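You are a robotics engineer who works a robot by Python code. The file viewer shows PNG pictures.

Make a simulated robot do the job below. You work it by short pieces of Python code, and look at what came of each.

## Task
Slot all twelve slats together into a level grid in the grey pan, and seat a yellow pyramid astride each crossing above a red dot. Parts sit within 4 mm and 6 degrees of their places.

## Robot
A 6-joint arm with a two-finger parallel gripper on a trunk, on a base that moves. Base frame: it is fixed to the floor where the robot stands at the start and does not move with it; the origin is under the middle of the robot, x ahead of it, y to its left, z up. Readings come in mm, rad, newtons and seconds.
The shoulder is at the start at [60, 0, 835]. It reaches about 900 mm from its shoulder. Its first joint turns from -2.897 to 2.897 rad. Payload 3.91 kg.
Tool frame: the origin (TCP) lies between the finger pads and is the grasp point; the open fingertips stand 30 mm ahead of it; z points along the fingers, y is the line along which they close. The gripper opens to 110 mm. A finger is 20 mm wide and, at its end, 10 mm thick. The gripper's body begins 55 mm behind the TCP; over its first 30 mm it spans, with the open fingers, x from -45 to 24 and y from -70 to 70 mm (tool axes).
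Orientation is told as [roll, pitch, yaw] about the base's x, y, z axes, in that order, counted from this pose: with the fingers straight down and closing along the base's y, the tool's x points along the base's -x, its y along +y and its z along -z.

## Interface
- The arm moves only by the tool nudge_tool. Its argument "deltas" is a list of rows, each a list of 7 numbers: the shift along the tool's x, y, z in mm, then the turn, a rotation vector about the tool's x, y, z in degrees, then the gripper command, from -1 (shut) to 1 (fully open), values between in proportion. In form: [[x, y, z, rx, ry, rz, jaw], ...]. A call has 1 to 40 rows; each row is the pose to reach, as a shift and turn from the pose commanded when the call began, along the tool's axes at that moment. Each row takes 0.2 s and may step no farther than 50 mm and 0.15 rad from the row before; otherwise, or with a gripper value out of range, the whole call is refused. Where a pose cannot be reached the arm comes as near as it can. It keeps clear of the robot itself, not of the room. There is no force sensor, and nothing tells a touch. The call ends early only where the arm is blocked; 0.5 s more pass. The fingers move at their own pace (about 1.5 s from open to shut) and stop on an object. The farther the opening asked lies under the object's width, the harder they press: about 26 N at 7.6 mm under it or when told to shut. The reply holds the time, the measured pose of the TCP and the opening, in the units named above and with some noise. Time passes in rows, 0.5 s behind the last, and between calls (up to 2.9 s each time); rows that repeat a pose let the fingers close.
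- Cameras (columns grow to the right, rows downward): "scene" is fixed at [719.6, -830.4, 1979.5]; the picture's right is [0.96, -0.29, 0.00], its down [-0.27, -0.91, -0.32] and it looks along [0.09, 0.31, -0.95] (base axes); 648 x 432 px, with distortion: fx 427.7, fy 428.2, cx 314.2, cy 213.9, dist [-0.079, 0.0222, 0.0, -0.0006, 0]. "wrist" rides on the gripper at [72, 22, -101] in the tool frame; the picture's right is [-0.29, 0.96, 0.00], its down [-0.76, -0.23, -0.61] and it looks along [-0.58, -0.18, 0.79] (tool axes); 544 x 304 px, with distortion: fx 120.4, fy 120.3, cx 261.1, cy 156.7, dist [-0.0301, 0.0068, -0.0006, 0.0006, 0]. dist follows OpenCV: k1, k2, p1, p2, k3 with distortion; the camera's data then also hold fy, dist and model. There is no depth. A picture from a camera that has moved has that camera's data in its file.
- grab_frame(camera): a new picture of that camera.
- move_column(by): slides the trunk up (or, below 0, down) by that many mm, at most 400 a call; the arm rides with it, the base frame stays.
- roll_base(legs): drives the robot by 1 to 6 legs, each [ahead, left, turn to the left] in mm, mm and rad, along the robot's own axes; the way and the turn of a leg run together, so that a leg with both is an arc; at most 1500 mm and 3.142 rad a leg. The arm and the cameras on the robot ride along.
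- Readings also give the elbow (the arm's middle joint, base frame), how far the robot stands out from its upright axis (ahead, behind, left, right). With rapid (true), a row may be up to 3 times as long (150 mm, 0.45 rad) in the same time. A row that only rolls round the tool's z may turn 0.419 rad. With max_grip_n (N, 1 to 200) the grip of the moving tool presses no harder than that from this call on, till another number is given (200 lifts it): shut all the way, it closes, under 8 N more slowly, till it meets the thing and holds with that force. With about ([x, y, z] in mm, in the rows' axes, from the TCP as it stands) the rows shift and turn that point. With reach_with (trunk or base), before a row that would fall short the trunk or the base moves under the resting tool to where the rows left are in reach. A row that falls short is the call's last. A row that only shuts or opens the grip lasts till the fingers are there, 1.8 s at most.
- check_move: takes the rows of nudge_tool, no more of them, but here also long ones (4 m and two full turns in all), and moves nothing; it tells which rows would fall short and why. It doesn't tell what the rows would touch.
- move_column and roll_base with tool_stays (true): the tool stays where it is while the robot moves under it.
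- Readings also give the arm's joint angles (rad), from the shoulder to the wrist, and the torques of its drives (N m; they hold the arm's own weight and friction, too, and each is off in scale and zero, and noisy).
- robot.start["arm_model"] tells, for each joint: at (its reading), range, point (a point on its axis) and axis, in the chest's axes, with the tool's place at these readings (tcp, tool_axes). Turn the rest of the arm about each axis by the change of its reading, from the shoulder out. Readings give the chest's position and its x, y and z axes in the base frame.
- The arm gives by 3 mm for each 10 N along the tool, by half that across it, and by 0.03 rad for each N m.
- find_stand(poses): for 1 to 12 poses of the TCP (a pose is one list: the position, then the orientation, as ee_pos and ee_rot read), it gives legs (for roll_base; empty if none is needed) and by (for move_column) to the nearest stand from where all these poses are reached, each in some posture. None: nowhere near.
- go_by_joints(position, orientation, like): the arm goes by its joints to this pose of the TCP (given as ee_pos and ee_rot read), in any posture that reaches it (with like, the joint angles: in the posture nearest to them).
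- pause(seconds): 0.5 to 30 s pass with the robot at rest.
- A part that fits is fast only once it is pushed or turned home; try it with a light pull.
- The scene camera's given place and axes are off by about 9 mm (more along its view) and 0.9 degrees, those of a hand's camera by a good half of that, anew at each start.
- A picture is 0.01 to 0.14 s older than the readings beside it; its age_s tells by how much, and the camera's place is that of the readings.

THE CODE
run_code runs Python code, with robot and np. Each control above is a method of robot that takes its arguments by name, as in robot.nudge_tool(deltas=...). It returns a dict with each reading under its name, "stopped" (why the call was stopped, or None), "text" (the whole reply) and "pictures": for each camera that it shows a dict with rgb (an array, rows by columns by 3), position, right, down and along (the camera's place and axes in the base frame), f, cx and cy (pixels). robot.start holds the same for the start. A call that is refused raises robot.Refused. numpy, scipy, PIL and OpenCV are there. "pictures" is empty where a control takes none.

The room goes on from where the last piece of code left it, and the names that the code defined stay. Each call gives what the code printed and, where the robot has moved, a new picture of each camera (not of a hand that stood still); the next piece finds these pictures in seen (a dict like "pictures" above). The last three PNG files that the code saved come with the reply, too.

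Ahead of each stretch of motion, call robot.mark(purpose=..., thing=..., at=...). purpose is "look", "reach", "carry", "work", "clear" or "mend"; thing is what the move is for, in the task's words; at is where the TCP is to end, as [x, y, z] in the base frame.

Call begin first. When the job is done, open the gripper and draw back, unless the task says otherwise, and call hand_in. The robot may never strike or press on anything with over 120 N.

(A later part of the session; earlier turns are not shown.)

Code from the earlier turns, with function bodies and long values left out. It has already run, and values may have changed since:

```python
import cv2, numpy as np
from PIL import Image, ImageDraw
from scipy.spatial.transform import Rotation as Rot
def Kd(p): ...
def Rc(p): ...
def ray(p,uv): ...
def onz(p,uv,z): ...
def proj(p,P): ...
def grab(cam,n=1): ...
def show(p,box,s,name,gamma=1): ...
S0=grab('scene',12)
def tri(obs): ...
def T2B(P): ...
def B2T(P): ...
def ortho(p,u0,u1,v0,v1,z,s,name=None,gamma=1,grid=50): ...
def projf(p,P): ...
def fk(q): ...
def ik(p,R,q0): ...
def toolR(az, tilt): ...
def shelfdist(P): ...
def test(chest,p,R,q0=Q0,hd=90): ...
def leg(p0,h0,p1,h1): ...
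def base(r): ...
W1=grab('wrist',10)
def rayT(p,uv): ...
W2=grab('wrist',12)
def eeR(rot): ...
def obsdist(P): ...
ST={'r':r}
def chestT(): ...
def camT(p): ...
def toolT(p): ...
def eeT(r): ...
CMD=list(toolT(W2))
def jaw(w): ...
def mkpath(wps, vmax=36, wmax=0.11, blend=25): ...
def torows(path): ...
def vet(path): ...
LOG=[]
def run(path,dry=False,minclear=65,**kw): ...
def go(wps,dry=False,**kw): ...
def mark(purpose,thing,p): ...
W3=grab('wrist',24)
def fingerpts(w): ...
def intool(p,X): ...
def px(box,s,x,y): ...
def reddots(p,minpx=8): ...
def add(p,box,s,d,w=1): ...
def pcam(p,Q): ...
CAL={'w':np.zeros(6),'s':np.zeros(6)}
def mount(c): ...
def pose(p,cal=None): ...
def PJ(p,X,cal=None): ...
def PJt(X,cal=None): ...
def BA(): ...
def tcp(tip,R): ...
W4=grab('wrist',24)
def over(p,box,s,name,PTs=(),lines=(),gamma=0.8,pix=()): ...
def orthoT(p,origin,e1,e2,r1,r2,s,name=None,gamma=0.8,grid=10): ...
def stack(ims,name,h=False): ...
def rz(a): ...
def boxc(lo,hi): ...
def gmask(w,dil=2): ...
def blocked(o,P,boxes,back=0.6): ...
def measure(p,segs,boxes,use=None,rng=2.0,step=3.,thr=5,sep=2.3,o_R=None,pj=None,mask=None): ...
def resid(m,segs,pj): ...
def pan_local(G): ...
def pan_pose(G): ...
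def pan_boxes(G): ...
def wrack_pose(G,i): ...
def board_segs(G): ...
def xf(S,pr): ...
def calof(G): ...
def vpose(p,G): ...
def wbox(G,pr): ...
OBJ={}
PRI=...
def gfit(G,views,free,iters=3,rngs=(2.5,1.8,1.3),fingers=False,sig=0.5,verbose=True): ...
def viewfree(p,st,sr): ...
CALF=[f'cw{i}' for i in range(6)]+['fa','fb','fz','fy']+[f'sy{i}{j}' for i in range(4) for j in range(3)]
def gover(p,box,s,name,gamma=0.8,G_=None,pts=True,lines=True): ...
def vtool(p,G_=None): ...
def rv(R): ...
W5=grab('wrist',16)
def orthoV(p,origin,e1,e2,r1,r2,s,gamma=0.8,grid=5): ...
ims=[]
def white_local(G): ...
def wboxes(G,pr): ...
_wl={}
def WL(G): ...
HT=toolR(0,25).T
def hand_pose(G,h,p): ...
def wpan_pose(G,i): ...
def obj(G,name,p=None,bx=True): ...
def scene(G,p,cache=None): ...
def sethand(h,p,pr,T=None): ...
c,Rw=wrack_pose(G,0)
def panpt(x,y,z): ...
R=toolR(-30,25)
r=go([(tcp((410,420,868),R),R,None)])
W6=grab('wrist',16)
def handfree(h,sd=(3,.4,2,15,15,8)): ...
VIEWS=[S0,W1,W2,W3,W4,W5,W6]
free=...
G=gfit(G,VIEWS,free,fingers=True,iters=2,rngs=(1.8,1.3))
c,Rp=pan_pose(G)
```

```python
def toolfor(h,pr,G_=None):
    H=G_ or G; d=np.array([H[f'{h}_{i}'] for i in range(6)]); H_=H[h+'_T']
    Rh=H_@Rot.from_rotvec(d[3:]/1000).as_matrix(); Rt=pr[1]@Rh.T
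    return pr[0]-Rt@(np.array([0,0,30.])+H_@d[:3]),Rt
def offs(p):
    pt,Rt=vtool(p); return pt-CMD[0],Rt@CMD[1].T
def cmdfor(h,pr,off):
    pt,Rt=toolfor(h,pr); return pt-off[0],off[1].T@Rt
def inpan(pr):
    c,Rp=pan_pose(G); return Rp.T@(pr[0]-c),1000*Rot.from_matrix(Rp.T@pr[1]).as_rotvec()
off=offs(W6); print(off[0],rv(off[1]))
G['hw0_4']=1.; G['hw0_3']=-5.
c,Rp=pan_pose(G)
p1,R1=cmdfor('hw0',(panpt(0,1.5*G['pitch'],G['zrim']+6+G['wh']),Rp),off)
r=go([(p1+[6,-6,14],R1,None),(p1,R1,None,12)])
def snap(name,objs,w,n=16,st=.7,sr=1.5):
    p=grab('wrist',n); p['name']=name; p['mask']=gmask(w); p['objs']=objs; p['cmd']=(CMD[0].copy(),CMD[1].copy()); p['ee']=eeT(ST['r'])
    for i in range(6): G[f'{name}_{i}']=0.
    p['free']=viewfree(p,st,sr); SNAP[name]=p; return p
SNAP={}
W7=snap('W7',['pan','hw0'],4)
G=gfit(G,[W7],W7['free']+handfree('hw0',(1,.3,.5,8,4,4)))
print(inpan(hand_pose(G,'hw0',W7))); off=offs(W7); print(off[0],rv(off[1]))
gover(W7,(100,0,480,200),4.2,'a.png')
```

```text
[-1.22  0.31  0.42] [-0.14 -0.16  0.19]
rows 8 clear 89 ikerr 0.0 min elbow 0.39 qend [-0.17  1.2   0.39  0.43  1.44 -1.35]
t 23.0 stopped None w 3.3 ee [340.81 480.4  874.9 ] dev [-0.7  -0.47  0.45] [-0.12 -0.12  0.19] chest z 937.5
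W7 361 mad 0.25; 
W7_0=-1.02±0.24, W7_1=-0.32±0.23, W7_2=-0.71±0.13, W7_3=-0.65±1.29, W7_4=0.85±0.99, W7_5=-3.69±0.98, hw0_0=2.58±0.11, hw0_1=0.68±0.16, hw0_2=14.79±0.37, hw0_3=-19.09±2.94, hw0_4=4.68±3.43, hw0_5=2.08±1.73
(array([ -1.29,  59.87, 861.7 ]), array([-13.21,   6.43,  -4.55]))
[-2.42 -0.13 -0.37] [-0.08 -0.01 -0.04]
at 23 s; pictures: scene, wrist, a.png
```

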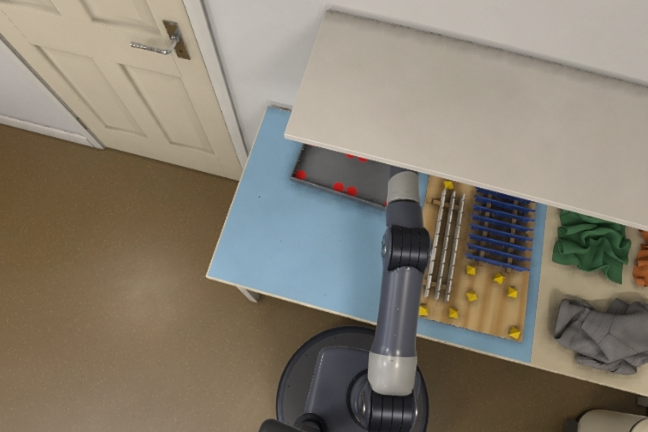

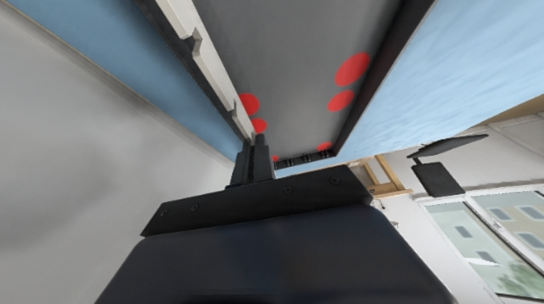

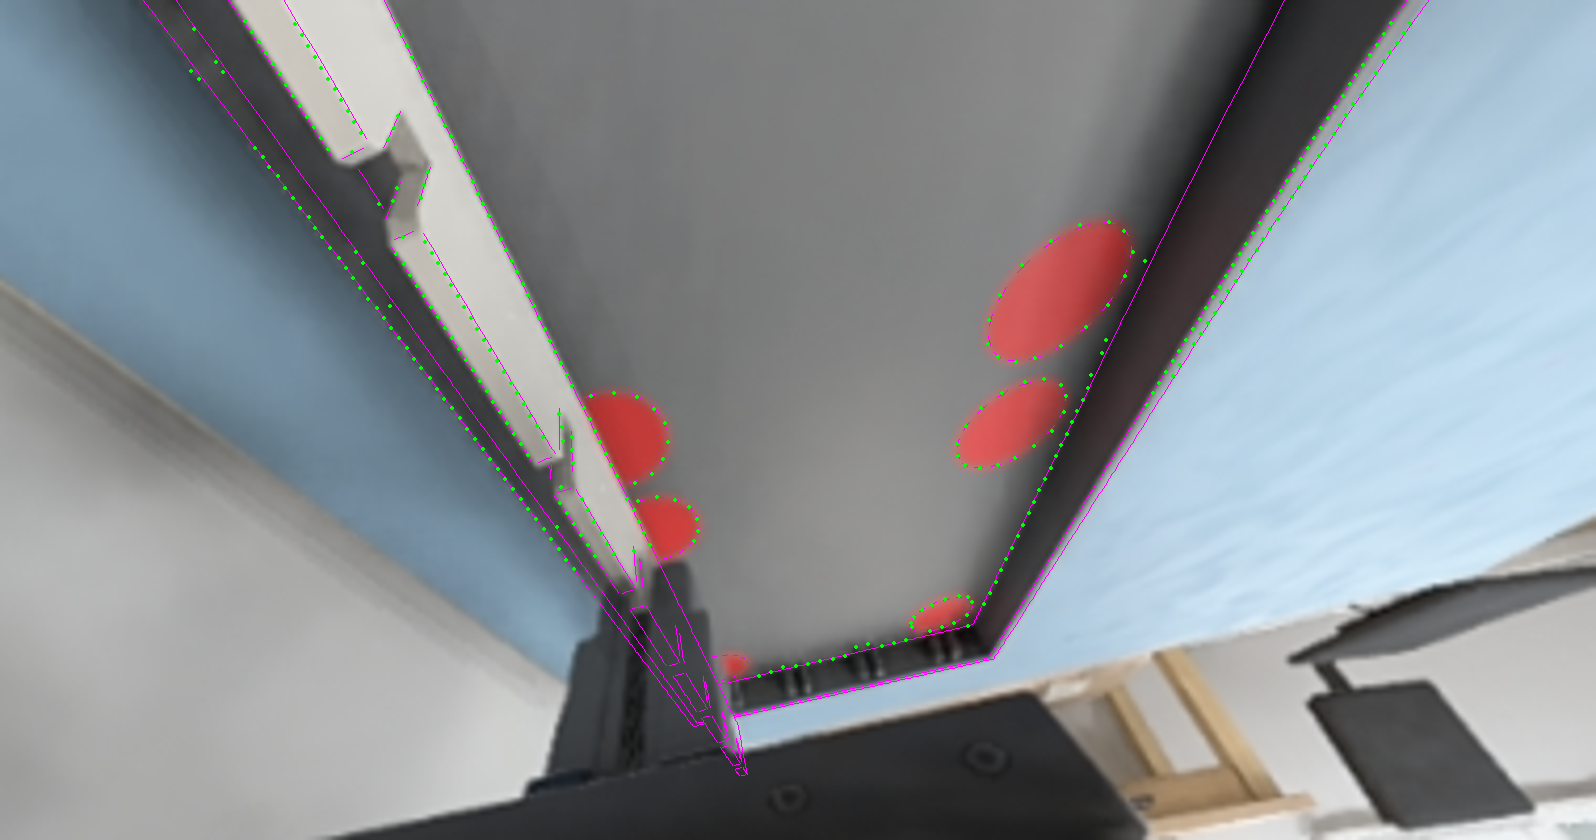

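```python
VIEWS=[W2,W3,W4,W5,W6,W7]
G['hw0_3']=-10; G['hw0_4']=2
free=CALF+'wt wh wm wn pitch wz pL pW pw zrim zt zf dr pu pv pa ba bl bf zb'.split()+[f'w{c}{i}' for c in 'uva' for i in range(4)]+handfree('hw0')
for p in VIEWS: free+=viewfree(p,.5,1.2)
G=gfit(G,VIEWS,free,fingers=True,iters=2,rngs=(1.5,1.2)); CAL.update(calof(G))
print(inpan(hand_pose(G,'hw0',W7))); off=offs(W7); print(off[0],rv(off[1]))
# raw readings against commands
for p in VIEWS[1:]: print(p['name'],'fit',vtool(p)[0],'cam',toolT(p)[0])
for r_ in LOG: print(eeT(r_)[0])
```

```text
W2 144 mad 0.21; W3 572 mad 0.16; W4 831 mad 0.12; W5 978 mad 0.18; W6 404 mad 0.30; W7 349 mad 0.19; 
cw0=-0.47±0.47, cw1=4.34±0.29, cw2=3.38±0.73, cw3=-13.99±0.94, cw4=-7.33±0.90, cw5=-0.29±1.63, fa=9.58±0.48, fb=-9.66±0.50, fz=29.79±0.65, fy=0.96±0.22, wt=4.19±0.03, wh=29.53±0.10, wm=7.26±0.10, wn=5.09±0.05, pitch=40.11±0.06, wz=833.45±0.78, pL=328.96±0.54, pW=169.01±0.36, pw=3.22±0.07, zrim=827.20±0.77, zt=800.95±0.79, zf=806.06±0.78, dr=16.04±0.07, pu=326.08±0.53, pv=422.99±0.44, pa=-73.58±1.97, ba=2.92±1.96, bl=559.07±0.32, bf=55.24±0.72, zb=801.95±0.97, wu0=579.11±0.33, wu1=607.33±0.32, wu2=635.54±0.35, wu3=663.65±0.37, wv0=270.47±0.57, wv1=270.72±0.60, wv2=270.82±0.63, wv3=270.96±0.67, wa0=1.69±2.18, wa1=0.68±1.92, wa2=-0.22±2.01, wa3=-1.02±2.10, hw0_0=2.08±0.56, hw0_1=0.88±0.21, hw0_2=14.34±0.79, hw0_3=-19.53±2.52, hw0_4=12.90±5.77, hw0_5=3.52±2.65, W2_0=-0.29±0.44, W2_1=0.07±0.46, W2_2=0.12±0.47, W2_3=0.19±0.96, W2_4=0.55±0.98, W2_5=0.14±0.90, W3_0=-0.39±0.29, W3_1=0.44±0.32, W3_2=-0.44±0.34, W3_3=0.08±0.89, W3_4=-0.45±0.81, W3_5=0.26±0.72, W4_0=0.59±0.28, W4_1=-0.02±0.29, W4_2=0.76±0.26, W4_3=0.12±0.82, W4_4=-0.42±0.70, W4_5=-0.32±0.71, W5_0=0.04±0.28, W5_1=-0.43±0.29, W5_2=-0.03±0.27, W5_3=-0.58±0.80, W5_4=0.47±0.70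, W5_5=0.45±0.76, W6_0=0.57±0.34, W6_1=-0.05±0.35, W6_2=0.02±0.34, W6_3=-0.03±1.06, W6_4=0.37±0.88, W6_5=1.73±0.90, W7_0=-0.50±0.39, W7_1=-0.01±0.40, W7_2=-0.43±0.32, W7_3=-0.32±1.09, W7_4=0.18±0.97, W7_5=-2.38±0.97
(array([ -1.38,  59.81, 861.47]), array([-13.23,  14.01,  -3.03]))
[-1.92  0.06 -0.14] [-0.06 -0.04  0.04]
W3 fit [629.63 199.36 955.19] cam [630.02 198.91 955.62]
W4 fit [578.69 250.81 890.46] cam [578.04 250.83 889.68]
W5 fit [578.62 260.48 845.17] cam [578.65 260.93 845.27]
W6 fit [420.15 414.05 895.71] cam [419.73 414.24 895.66]
W7 fit [339.6  480.93 874.31] cam [340.03 480.72 874.73]
[630.96 199.11 955.5 ]
[579.39 250.14 890.6 ]
[579.79 261.   845.6 ]
[419.79 413.84 895.8 ]
[340.81 480.4  874.9 ]
at 23 s; pictures: none, as the robot has not moved
```

```python
def corr(p,h,x,y,yaw=0.,level=False):
    # command that brings the held part to (x,y,yaw) in the pan at its present height
    pr=hand_pose(G,h,p); c,Rp=pan_pose(G); q,a=inpan(pr)
    dR=rz((yaw-a[2])/1000); piv=pr[0]; d=Rp@[x-q[0],y-q[1],0]
    return piv+dR@(CMD[0]-piv)+d,dR@CMD[1],q[2]
p1,R1,z=corr(W7,'hw0',0,1.5*G['pitch']-0.1,0.5)
up=np.array([0,0,1.])
path=[(p1-up*0.7,R1,-1.),(p1-up*2,R1,-1.)]+[(p1-up*d,R1,-1.) for d in (4,6.5,9,11.5,13.5)]
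r=run(path)
W8=snap('W8',['pan','hw0'],4)
H=gfit(G,[W8],W8['free']+handfree('hw0',(1,.3,.5,8,8,4)))
print(inpan(hand_pose(H,'hw0',W8)),vtool(W8,H)[0]-CMD[0],r['joint torques'],LOG[-2]['joint torques'])
gover(W8,(100,0,480,200),4.2,'a.png',G_=H)
d=np.abs(W8['rgb']-W7['rgb']); stack([show(W7,(140,0,300,160),5,'b.png'),show(W8,(140,0,300,160),5,'b.png')],'b.png',h=True)
```

```text
rows 7 clear 142 ikerr 0.0 min elbow 0.39 qend [-0.17  1.21  0.41  0.43  1.41 -1.37]
t 24.6 stopped None w 3.3 ee [341.14 478.37 864.8 ] dev [-1.78 -2.7   3.85] [-0.11 -0.12 -0.02] chest z 937.7
W8 428 mad 0.21; 
W8_0=0.51±0.23, W8_1=0.78±0.21, W8_2=1.56±0.11, W8_3=0.76±1.26, W8_4=1.01±0.86, W8_5=1.91±0.87, hw0_0=2.00±0.12, hw0_1=0.84±0.16, hw0_2=14.37±0.38, hw0_3=-27.16±2.96, hw0_4=10.36±5.41, hw0_5=4.86±2.05
(array([  0.33,  59.41, 852.45]), array([-17.48,  12.11,   2.31])) [-1.56 -0.63  4.29] [1.76, -20.77, -0.1, -5.72, -0.17, -0.11, -0.03] [0.71, -25.24, -0.13, -7.63, 0.6, 0.01, -0.09]
at 25 s; pictures: scene, wrist, a.png, b.png
```

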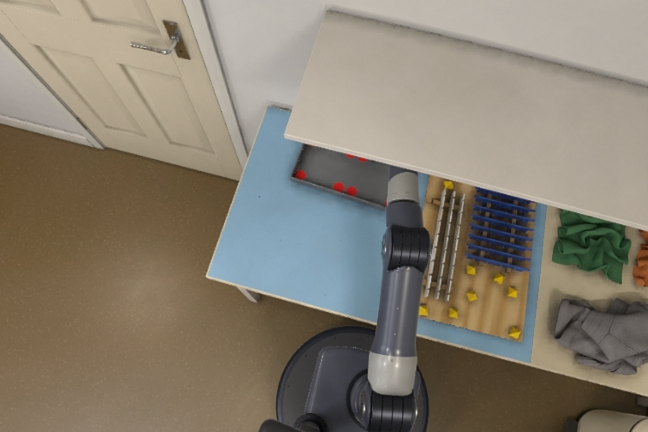

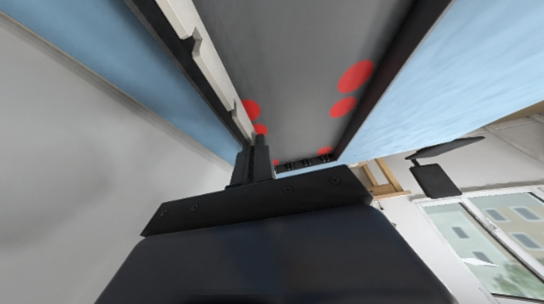

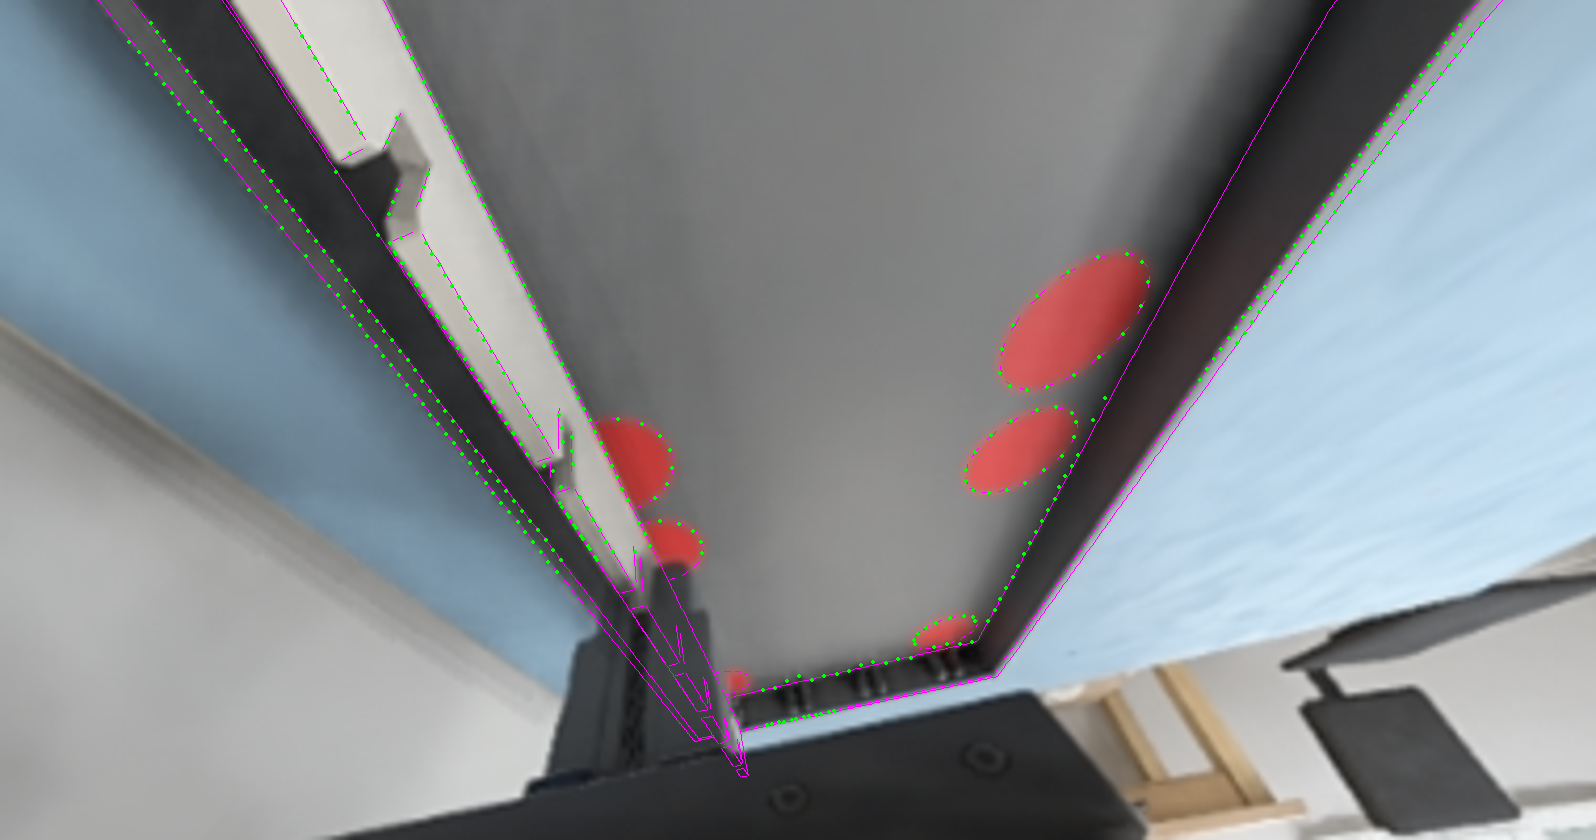

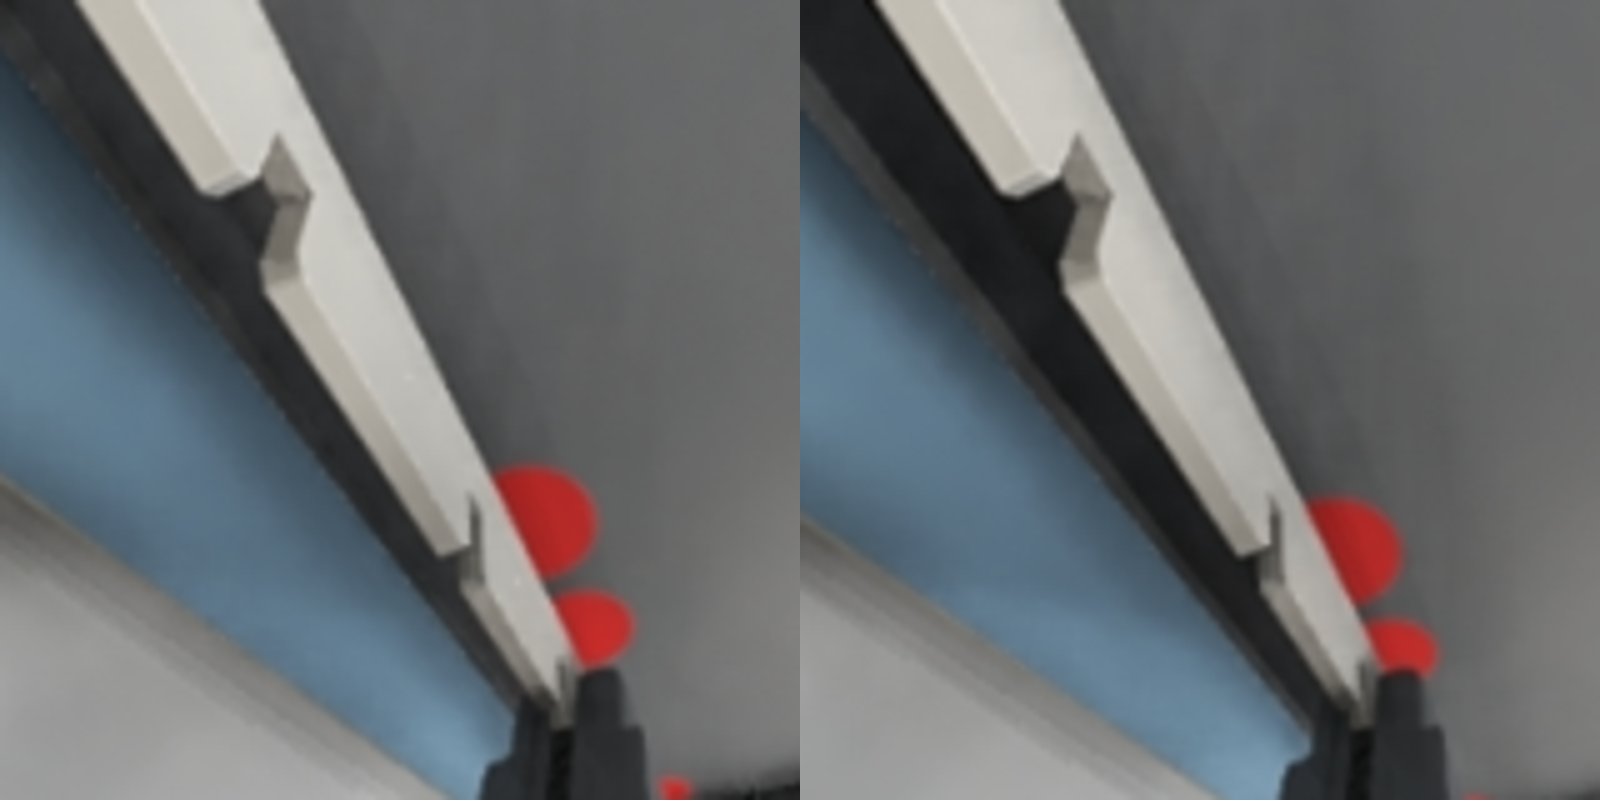

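```python
c,Rp=pan_pose(G)
print(Rp.T@(vpose(W6,G)[0]-c))
a=orthoV(W6,c+[0,0,823.2],Rp[:,1],-Rp[:,0],(-72,-48),(-166,-148),32,gamma=0.8,grid=2)
b=orthoV(W6,c+[0,0,823.2],Rp[:,1],-Rp[:,0],(8,32),(-166,-148),32,gamma=0.6,grid=2)
d=orthoV(W6,c+[0,0,823.2],Rp[:,1],-Rp[:,0],(48,72),(-166,-148),32,gamma=0.6,grid=2)
e=show(W6,(230,0,262,28),24,'b.png',0.8)
stack([a,b],'a.png',h=True); stack([d,e],'b.png',h=True)
W8b=grab('wrist',40); W8['rgb']=(W8b['rgb']*40+W8['rgb']*16)/56; W8.pop('_sp',None)
stack([orthoV(p,c-Rp[:,0]*153.5,Rp[:,1],[0,0,1],(-90,90),(795,840),8.5,gamma=0.45) for p in (W7,W8)],'c.png')
```

```text
[178.49 -71.3  954.65]
at 25 s; pictures: a.png, b.png, c.png
```

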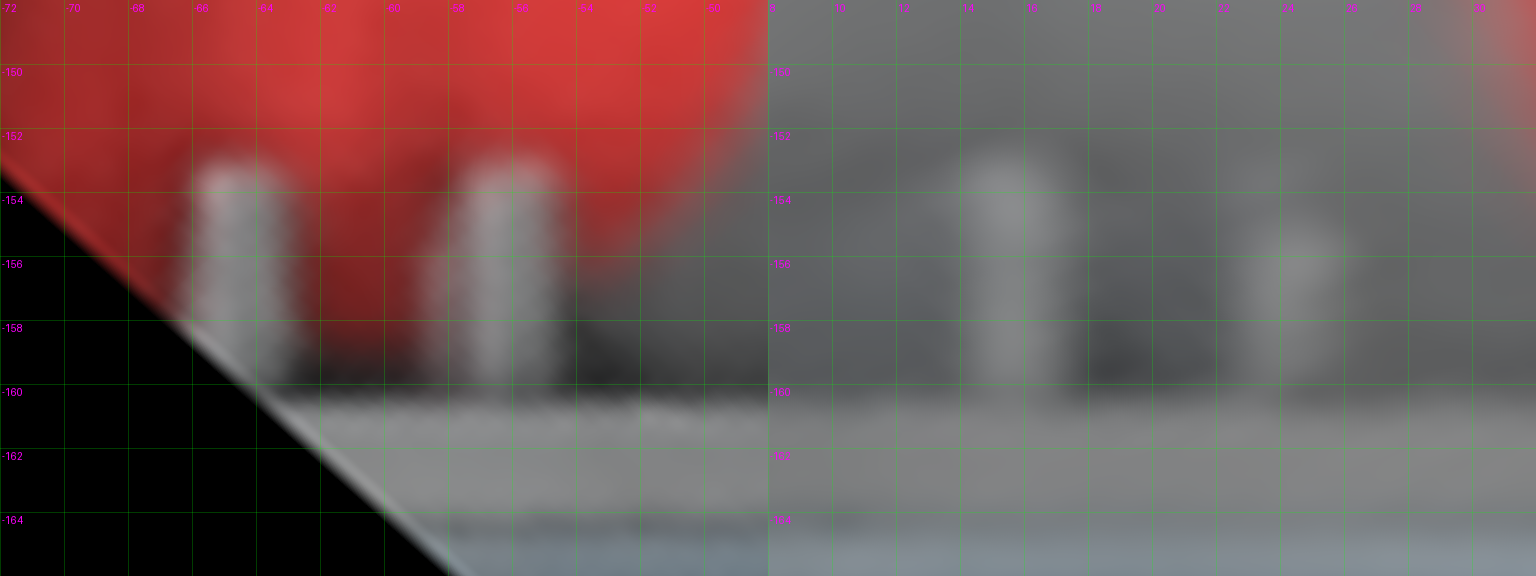

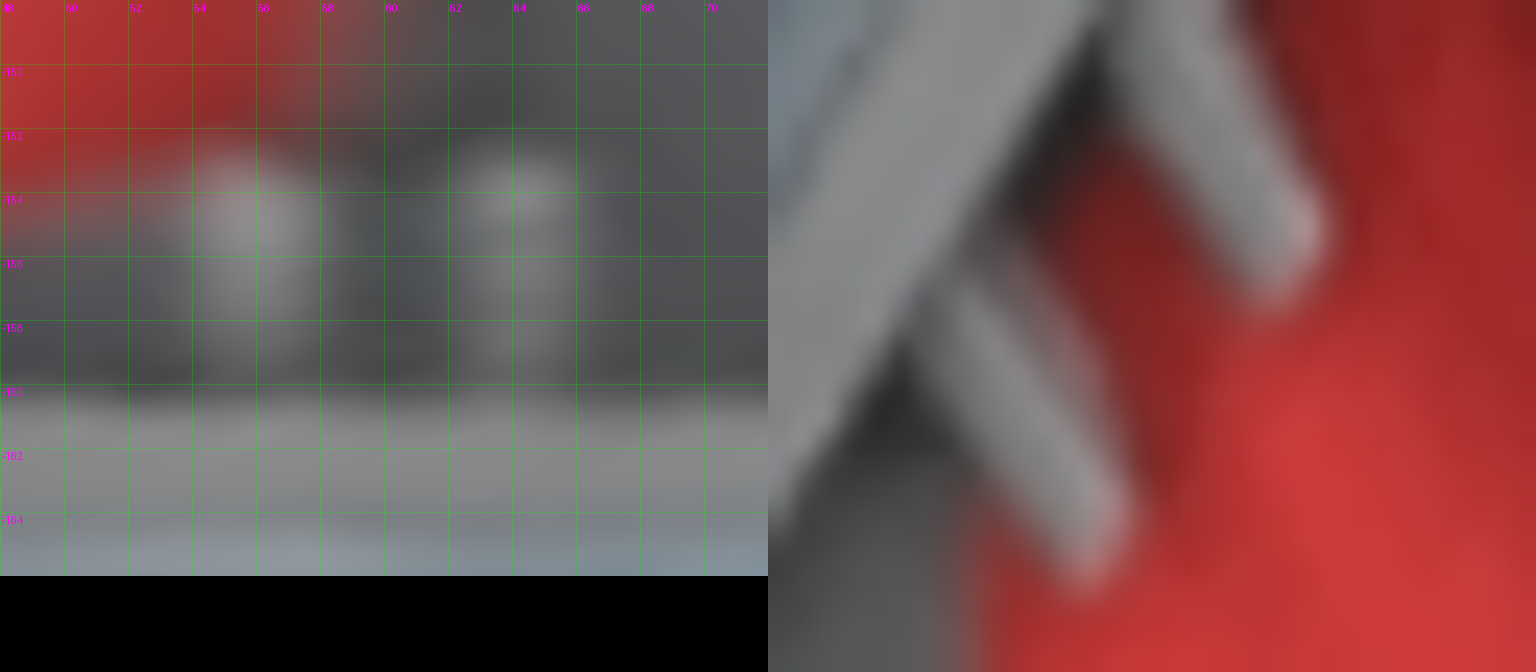

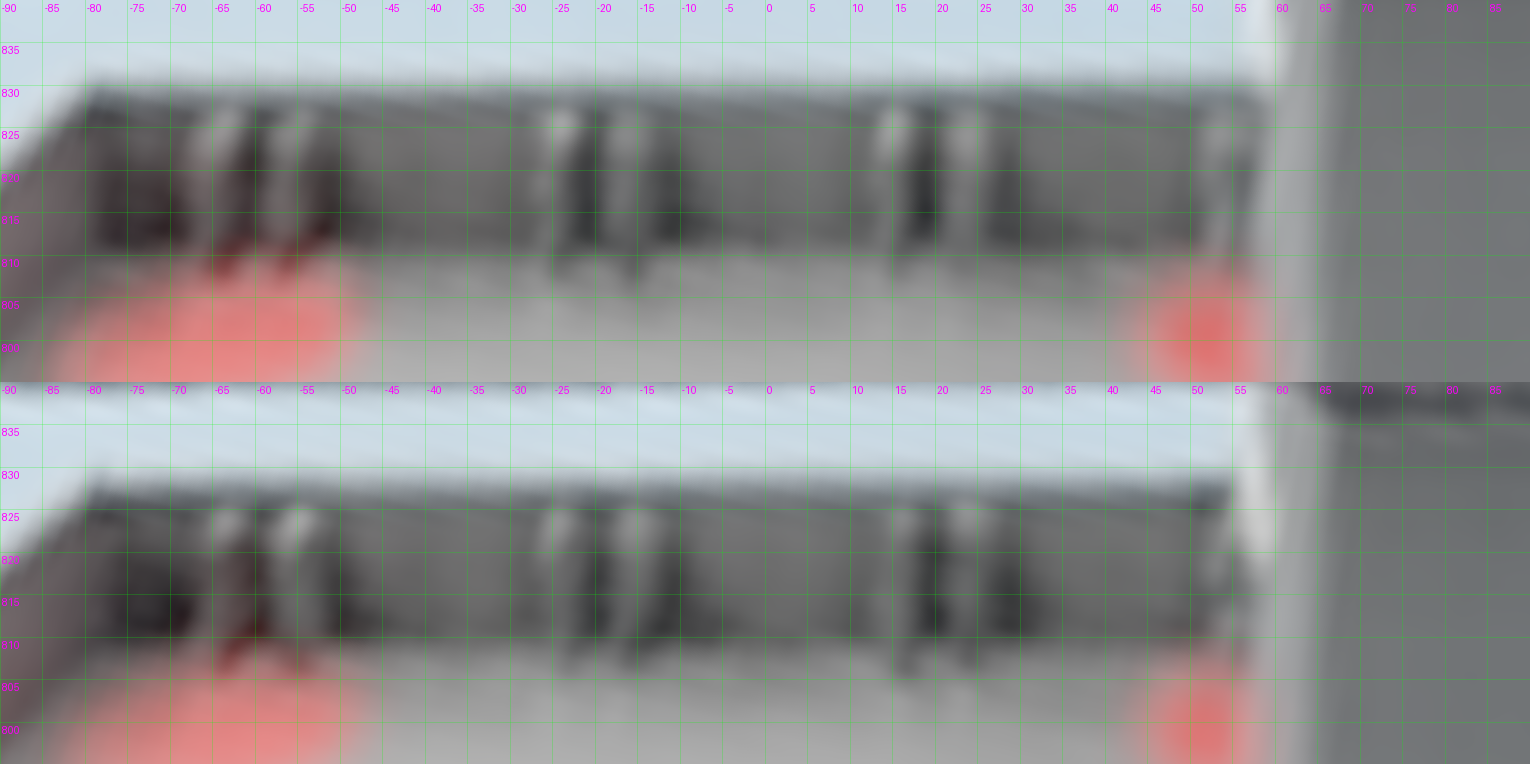

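```python
G=H
c,Rp=pan_pose(G); ey=Rp[:,1]; p0,R0_=CMD[0].copy(),CMD[1].copy()
mark('work','white slat',p0-up*10)
path=[(p0+ey*y+up*z,R0_,-1.) for y,z in ((.3,1.5),(.8,2.2),(1.3,2.2),(1.8,2.0),(1.6,1.0),(1.0,-1),(.8,-3.5))]
r=run(path)
W9=snap('W9',['pan','hw0'],4)
H=gfit(G,[W9],W9['free']+handfree('hw0',(1,.3,.5,8,8,4)))
print(inpan(hand_pose(H,'hw0',W9)),vtool(W9,H)[0]-CMD[0],r['joint torques'])
```

```text
rows 7 clear 146 ikerr 0.0 min elbow 0.39 qend [-0.17  1.22  0.41  0.43  1.41 -1.37]
t 26.5 stopped None w 3.3 ee [341.68 479.77 859.2 ] dev [-1.3  -2.1   1.75] [-0.11 -0.12 -0.02] chest z 937.5
W9 413 mad 0.20; 
W9_0=-0.44±0.23, W9_1=1.37±0.21, W9_2=0.89±0.11, W9_3=0.91±1.27, W9_4=-0.77±0.88, W9_5=2.87±0.83, hw0_0=1.98±0.11, hw0_1=1.03±0.16, hw0_2=14.53±0.40, hw0_3=-29.97±3.02, hw0_4=15.42±5.19, hw0_5=5.06±2.13
(array([ -0.01,  60.55, 846.85]), array([-22.94,  16.82,   3.47])) [-1.86 -0.4   2.03] [0.89, -24.49, -0.1, -7.79, 0.59, 0.07, 0.0]
at 26 s; pictures: scene, wrist
```

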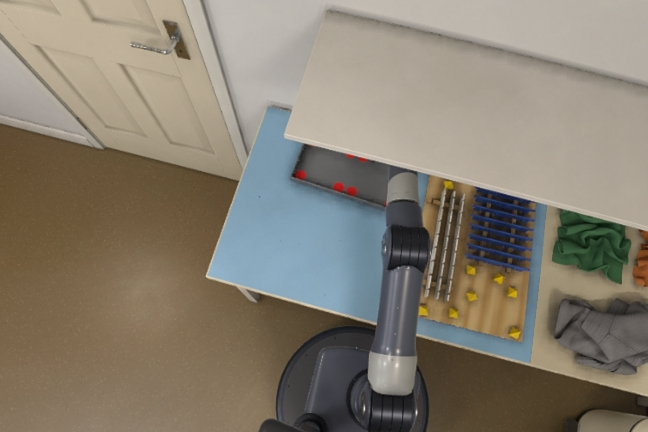

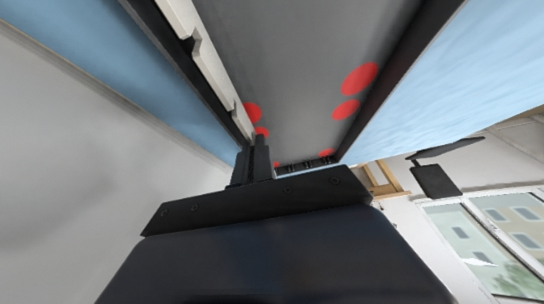

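```python
G=H
p0,R0_=CMD[0].copy(),CMD[1].copy()
mark('carry','white slat',p0-up*12.3)
r=run([(p0-up*z,R0_,-1.) for z in (2,5.5,9,11.3,12.3)])
W10=snap('W10',['pan','hw0'],4)
H=gfit(G,[W10],W10['free']+handfree('hw0',(1,.3,.5,8,8,4)))
print(inpan(hand_pose(H,'hw0',W10)),vtool(W10,H)[0]-CMD[0],r['joint torques'])
```

```text
rows 5 clear 149 ikerr 0.0 min elbow 0.41 qend [-0.17  1.23  0.43  0.43  1.38 -1.38]
t 27.9 stopped None w 3.3 ee [341.25 480.08 847.  ] dev [-1.73 -1.78  1.85] [-0.12 -0.12 -0.19] chest z 937.6
W10 438 mad 0.38; 
W10_0=0.83±0.27, W10_1=0.54±0.21, W10_2=0.73±0.12, W10_3=-1.89±1.29, W10_4=-5.21±0.96, W10_5=0.44±0.95, hw0_0=1.92±0.11, hw0_1=1.10±0.17, hw0_2=14.43±0.39, hw0_3=-29.26±3.25, hw0_4=19.45±5.27, hw0_5=5.76±2.14
(array([  0.91,  61.22, 835.58]), array([-26.54,  16.69,   0.24])) [-0.89  0.14  3.21] [-0.09, -25.54, -0.07, -7.47, 0.52, -0.06, -0.01]
at 28 s; pictures: scene, wrist
```

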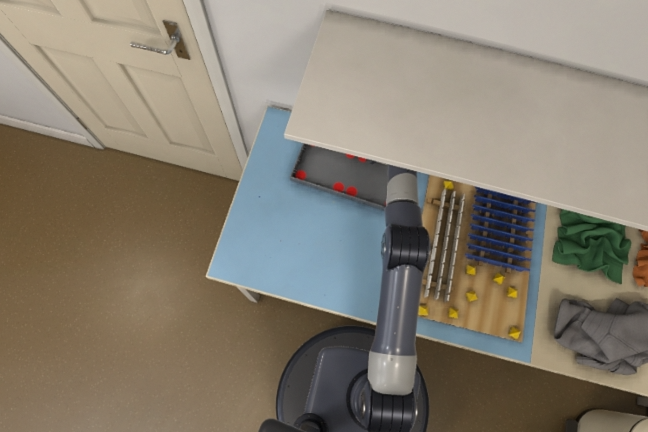

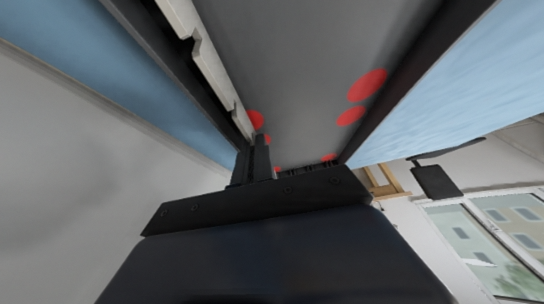

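```python
G=H
offW=np.array([-1.8,-0.3,0.9])
def release(w,rise,thing):
    p0,R0_=CMD[0].copy(),CMD[1].copy()
    mark('clear',thing,p0+up*rise)
    return run([(p0,R0_,jaw(w))])
def pickwhite(i,pre):
    R=toolR(-90+0.03,25)
    tgt=tcp((G[f'wu{i}'],G[f'wv{i}']+2.5,G['wz']-14),R)-offW
    mark('reach','white slat',tgt)
    path=mkpath(pre+[(tgt+up*42,R,16,None,18),(tgt,R,16,14)])
    path.append((tgt,R,-1.0)); r=run(path)
    h=f'hw{i}'; p=snap(f'Wg{i}',['pan','board']+[f'wr{k}' for k in range(i,4)],4)
    G.update(gfit(G,[p],p['free']+[f'wu{i}',f'wv{i}',f'wa{i}']))
    c,Rw=wrack_pose(G,i); print('hand',sethand(h,p,(c,Rw@rz(np.pi))),'off',offs(p)[0])
    return p
release(14,40,'white slat')
p=pickwhite(1,[(CMD[0]+up*42,CMD[1],14,18,16)])
gover(p,(60,0,400,200),4.5,'a.png')
```

```text
rows 1 clear 152 ikerr 0.0 min elbow 0.43 qend [-0.17  1.23  0.43  0.43  1.38 -1.38]
t 28.5 stopped None w 13.9 ee [341.67 480.35 847.1 ] dev [-1.31 -1.51  1.95] [-0.17 -0.17 -0.05] chest z 937.6
rows 22 clear 94 ikerr 0.0 min elbow 0.39 qend [ 0.19  0.45  1.85  0.2   0.42 -0.35]
t 34.1 stopped None w 3.2 ee [607.96 259.5  848.3 ] dev [-1.17 -1.34  2.56] [-0.13  0.1   0.23] chest z 936.8
Wg1 727 mad 0.17; 
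Wg1_0=-0.03±0.07, Wg1_1=-0.24±0.08, Wg1_2=0.83±0.06, Wg1_3=-0.57±0.73, Wg1_4=0.57±0.48, Wg1_5=1.30±0.51, wu1=608.00±0.14, wv1=270.69±0.09, wa1=3.63±1.50
hand [ 1.91  0.08 13.91  3.69  1.71 -0.08] off [-1.12 -0.9   1.01]
at 34 s; pictures: scene, wrist, a.png
```

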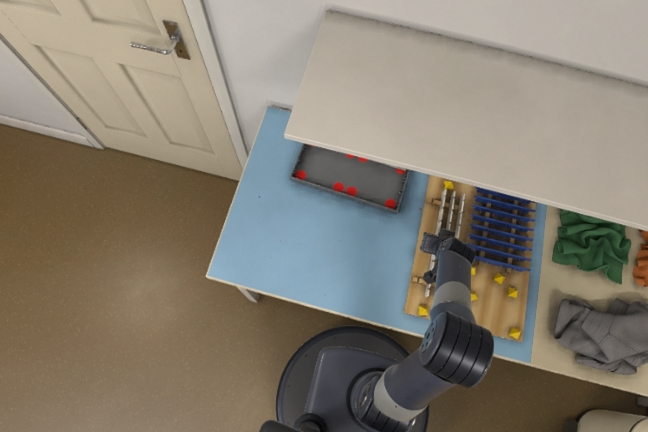

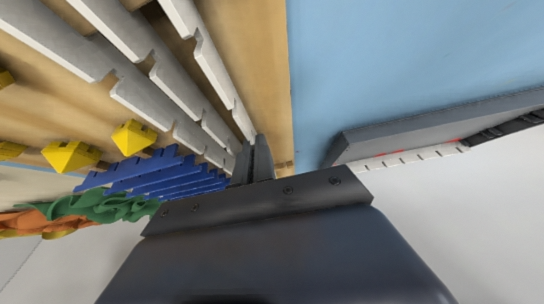

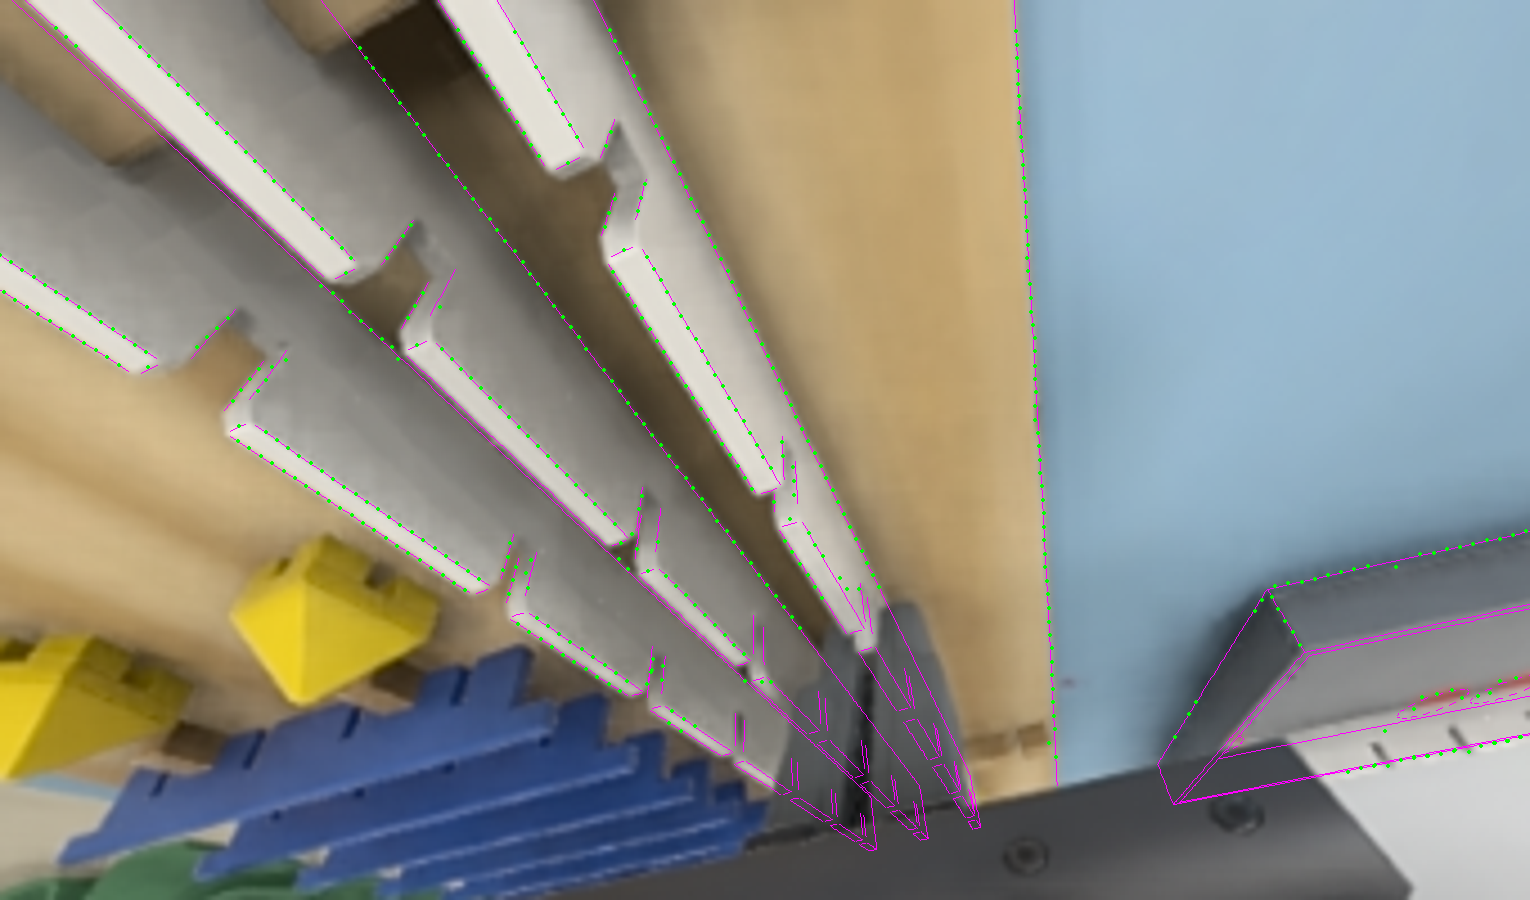

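```python
for i in range(4): G.update({f'wpx{i}':0.,f'wpy{i}':0.,f'wpa{i}':0.,f'wpz{i}':0.,f'wpr{i}':0.,f'wpp{i}':0.})
offP=(np.array([-1.9,-0.1,0.6]),Rot.from_rotvec(np.radians([-.06,-.04,.04])).as_matrix())
def carrywhite(i,row):
    c,Rp=pan_pose(G); h=f'hw{i}'
    p1,R1=cmdfor(h,(panpt(0,(row-1.5)*G['pitch'],G['zrim']+4+G['wh']),Rp),offP)
    mark('carry','white slat',p1-up*26)
    r=go([(CMD[0]+up*46,CMD[1],None,16,12),(p1+up*20,R1,None,None,16),(p1,R1,None,12)])
    return r
def lookwhite(i,name,row):
    h=f'hw{i}'; p=snap(name,['pan',h]+[f'wp{k}' for k in range(row+1,4)],4)
    fr=[f'wp{c}{k}' for k in range(row+1,4) for c in 'xyzar']
    for k in fr: PRI[k]=(0,{'x':.7,'y':.5,'z':.7,'a':3,'r':20}[k[2]])
    H=gfit(G,[p],p['free']+handfree(h,(.7,.3,.4,6,3,3))+fr)
    print(inpan(hand_pose(H,h,p)),'off',vtool(p,H)[0]-CMD[0],rv(vtool(p,H)[1]@CMD[1].T),ST['r']['joint torques'])
    return p,H
r=carrywhite(1,2)
p,H=lookwhite(1,'Wh1',2)
gover(p,(60,0,460,200),4,'a.png',G_=H)
for q,h in ((W5,'hw0'),(W6,'hw0'),(W7,'hw0'),(W9,'hw0'),(W10,'hw0'),(SNAP['Wg1'],'hw1'),(p,'hw1')):
    q2=dict(q);q2['objs']=[h]; K=dict(G); K[h+'_3']=0;K[h+'_4']=0;K[h+'_2']=14.5 if h=='hw0' else 13.9
    for k,s_ in zip(range(6),(2,1,.01,30,.01,10)): PRI[f'{h}_{k}']=(K[f'{h}_{k}'],s_)
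    K=gfit(K,[q2],[f'{h}_{k}' for k in (0,1,3,5)],verbose=False); print(q['name'],np.array([K[f'{h}_{k}'] for k in range(6)]))
```

```text
rows 20 clear 91 ikerr 0.0 min elbow 0.66 qend [-0.18  1.06  0.67  0.44  1.32 -1.4 ]
t 39.2 stopped None w 3.2 ee [339.06 441.69 874.3 ] dev [-1.11 -0.58  0.86] [-0.21 -0.01 -0.23] chest z 936.9
Wh1 581 mad 0.18; 
Wh1_0=-0.33±0.24, Wh1_1=0.33±0.23, Wh1_2=0.96±0.08, Wh1_3=0.21±1.31, Wh1_4=0.90±0.96, Wh1_5=4.38±0.90, hw1_0=1.81±0.10, hw1_1=0.36±0.14, hw1_2=13.84±0.29, hw1_3=-9.79±2.64, hw1_4=3.35±2.67, hw1_5=-1.88±1.50, wpx3=-0.01±0.23, wpy3=0.39±0.24, wpz3=0.12±0.35, wpa3=-3.56±1.42, wpr3=-3.41±3.45
(array([ -0.31,  20.75, 861.2 ]), array([-15.55,   1.98,  -3.87])) off [-2.08  0.34  1.13] [-0.18 -0.01 -0.08] [0.46, -23.77, -0.08, -7.57, 0.6, 0.09, -0.04]
W5 [ 2.33  0.56 14.5  -3.57  0.    0.57]
W6 [  2.27   0.81  14.5  -19.37   0.    -0.32]
W7 [  2.23   0.79  14.5  -19.05   0.    -0.51]
W9 [  2.21   0.89  14.5  -22.     0.     0.02]
W10 [  2.21   0.95  14.5  -19.1    0.    -1.26]
Wg1 [ 1.93  0.29 13.9  -4.15  0.   -2.35]
Wh1 [  1.88   0.47  13.9  -12.21   0.    -3.9 ]
at 39 s; pictures: scene, wrist, a.png
```

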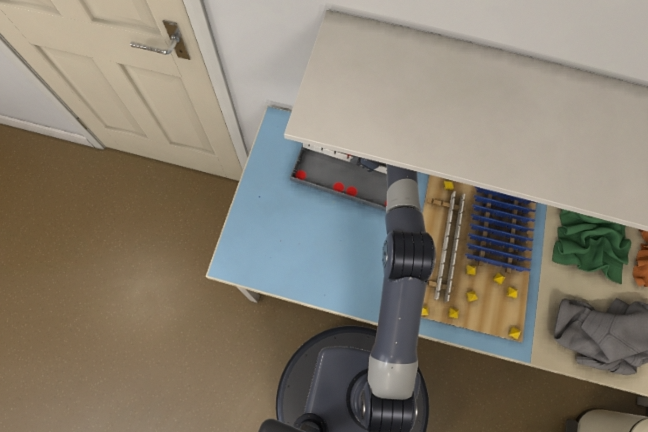

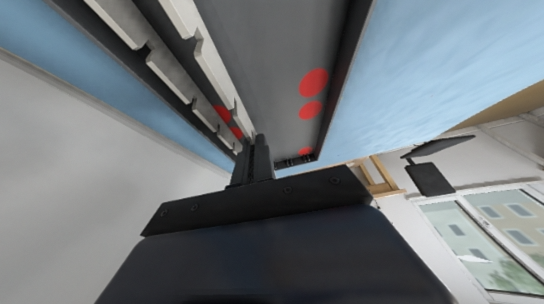

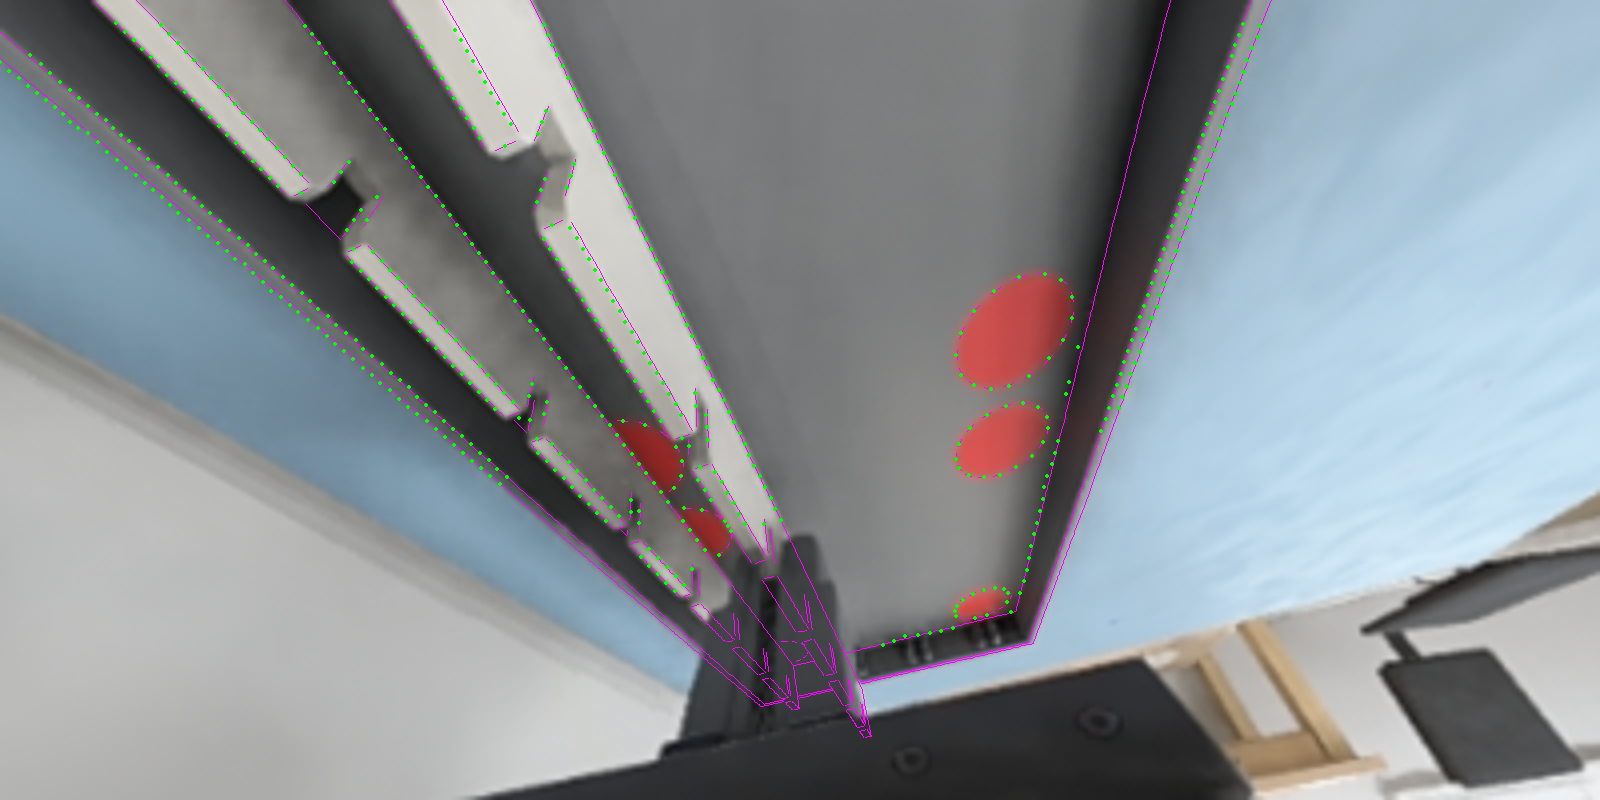

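```python
G=H
def pivot(p,h,ref):
    # change of the part's seat in the hand between two pictures
    o=[]
    for q in (ref,p):
        q2=dict(q);q2['objs']=[h]; K=dict(G)
        for k,s_ in zip(range(6),(1,.01,1.5,.01,40,.01)): PRI[f'{h}_{k}']=(K[f'{h}_{k}'],s_)
        K=gfit(K,[q2],[f'{h}_{k}' for k in (0,2,4)],verbose=False,rngs=(3,2,1.3)); o.append(np.array([K[f'{h}_{k}'] for k in (0,2,4)]))
    return o[1]-o[0]
def nudgepan(p,h,dx,dy,dyaw):
    c,Rp=pan_pose(G); piv=hand_pose(G,h,p)[0]; dR=rz(dyaw/1000)
    return piv+dR@(CMD[0]-piv)+Rp@[dx,dy,0],dR@CMD[1]
p1,R1=nudgepan(p,'hw1',0.3,0,2.5)
r=run([(p1-up*d,R1,-1.) for d in (1,3,6,9,12,14.5)])
p2,H=lookwhite(1,'Wi1',2); print('pivot',pivot(p2,'hw1',p))
```

```text
rows 6 clear 120 ikerr 0.0 min elbow 0.68 qend [-0.18  1.07  0.69  0.44  1.29 -1.42]
t 40.7 stopped None w 3.2 ee [337.76 441.7  862.9 ] dev [-2.72 -0.58  3.96] [-0.37  0.64  0.25] chest z 936.9
Wi1 647 mad 0.19; 
Wi1_0=-0.32±0.23, Wi1_1=1.36±0.22, Wi1_2=-0.54±0.06, Wi1_3=0.89±1.29, Wi1_4=0.72±0.75, Wi1_5=3.09±0.88, hw1_0=1.87±0.10, hw1_1=0.55±0.14, hw1_2=13.53±0.29, hw1_3=-13.77±2.62, hw1_4=6.18±2.67, hw1_5=-3.32±1.49, wpx3=0.13±0.24, wpy3=0.35±0.25, wpz3=0.25±0.31, wpa3=-3.71±1.33, wpr3=-2.94±3.32
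(array([  0.13,  20.82, 849.76]), array([-22.48,  18.45,   4.69])) off [-1.81  0.31  4.36] [-0.29  0.78  0.35] [0.55, -21.59, 0.01, -6.75, -0.18, 0.04, -0.02]
pivot [0.11 0.15 7.96]
at 41 s; pictures: scene, wrist
```

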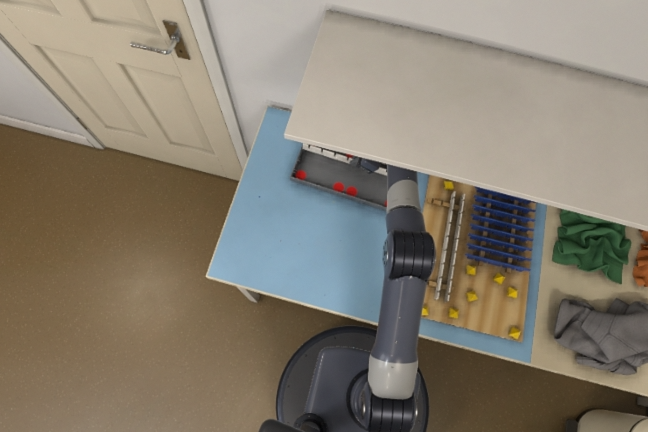

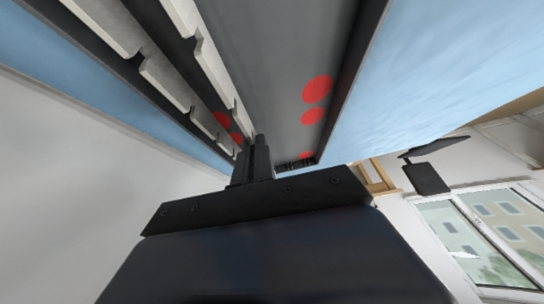

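```python
c,Rp=pan_pose(G); piv=hand_pose(H,'hw1',p2)[0]; p0,R0_=CMD[0].copy(),CMD[1].copy()
def rel(dx,dy,dz,dyaw):
    dR=rz(dyaw/1000); return (piv+dR@(p0-piv)+Rp@[dx,dy,dz],dR@R0_,-1.)
mark('work','white slat',p0-up*3)
r=run([rel(0,.3,.8,-2),rel(0,.7,1,-5),rel(0,1.1,1,-8),rel(0,1.0,.5,-7),rel(0,.4,-1,-3),rel(0,.1,-2.5,-2)])
p3,H=lookwhite(1,'Wj1',2); print('pivot',pivot(p3,'hw1',p))
```

```text
rows 6 clear 125 ikerr 0.0 min elbow 0.69 qend [-0.18  1.07  0.7   0.44  1.29 -1.42]
t 42.1 stopped None w 3.2 ee [338.55 441.37 858.2 ] dev [-1.93 -0.98  1.76] [-0.21  0.05 -0.31] chest z 936.8
Wj1 496 mad 0.16; 
Wj1_0=-0.92±0.25, Wj1_1=-0.05±0.22, Wj1_2=0.02±0.06, Wj1_3=-1.32±1.33, Wj1_4=3.23±0.92, Wj1_5=1.59±0.93, hw1_0=2.06±0.10, hw1_1=0.55±0.14, hw1_2=13.40±0.29, hw1_3=-11.07±2.65, hw1_4=7.22±2.69, hw1_5=-3.88±1.49, wpx3=-1.16±0.26, wpy3=0.35±0.28, wpz3=1.72±0.35, wpa3=-5.99±1.58, wpr3=-116.15±4.02
(array([ -1.03,  19.77, 842.99]), array([-18.85,  10.33,  -6.79])) off [-3.37 -0.82  0.32] [-0.27  0.25 -0.16] [0.22, -23.68, -0.09, -7.07, 0.66, -0.05, -0.08]
pivot [ 0.29  0.17 11.39]
at 42 s; pictures: scene, wrist
```

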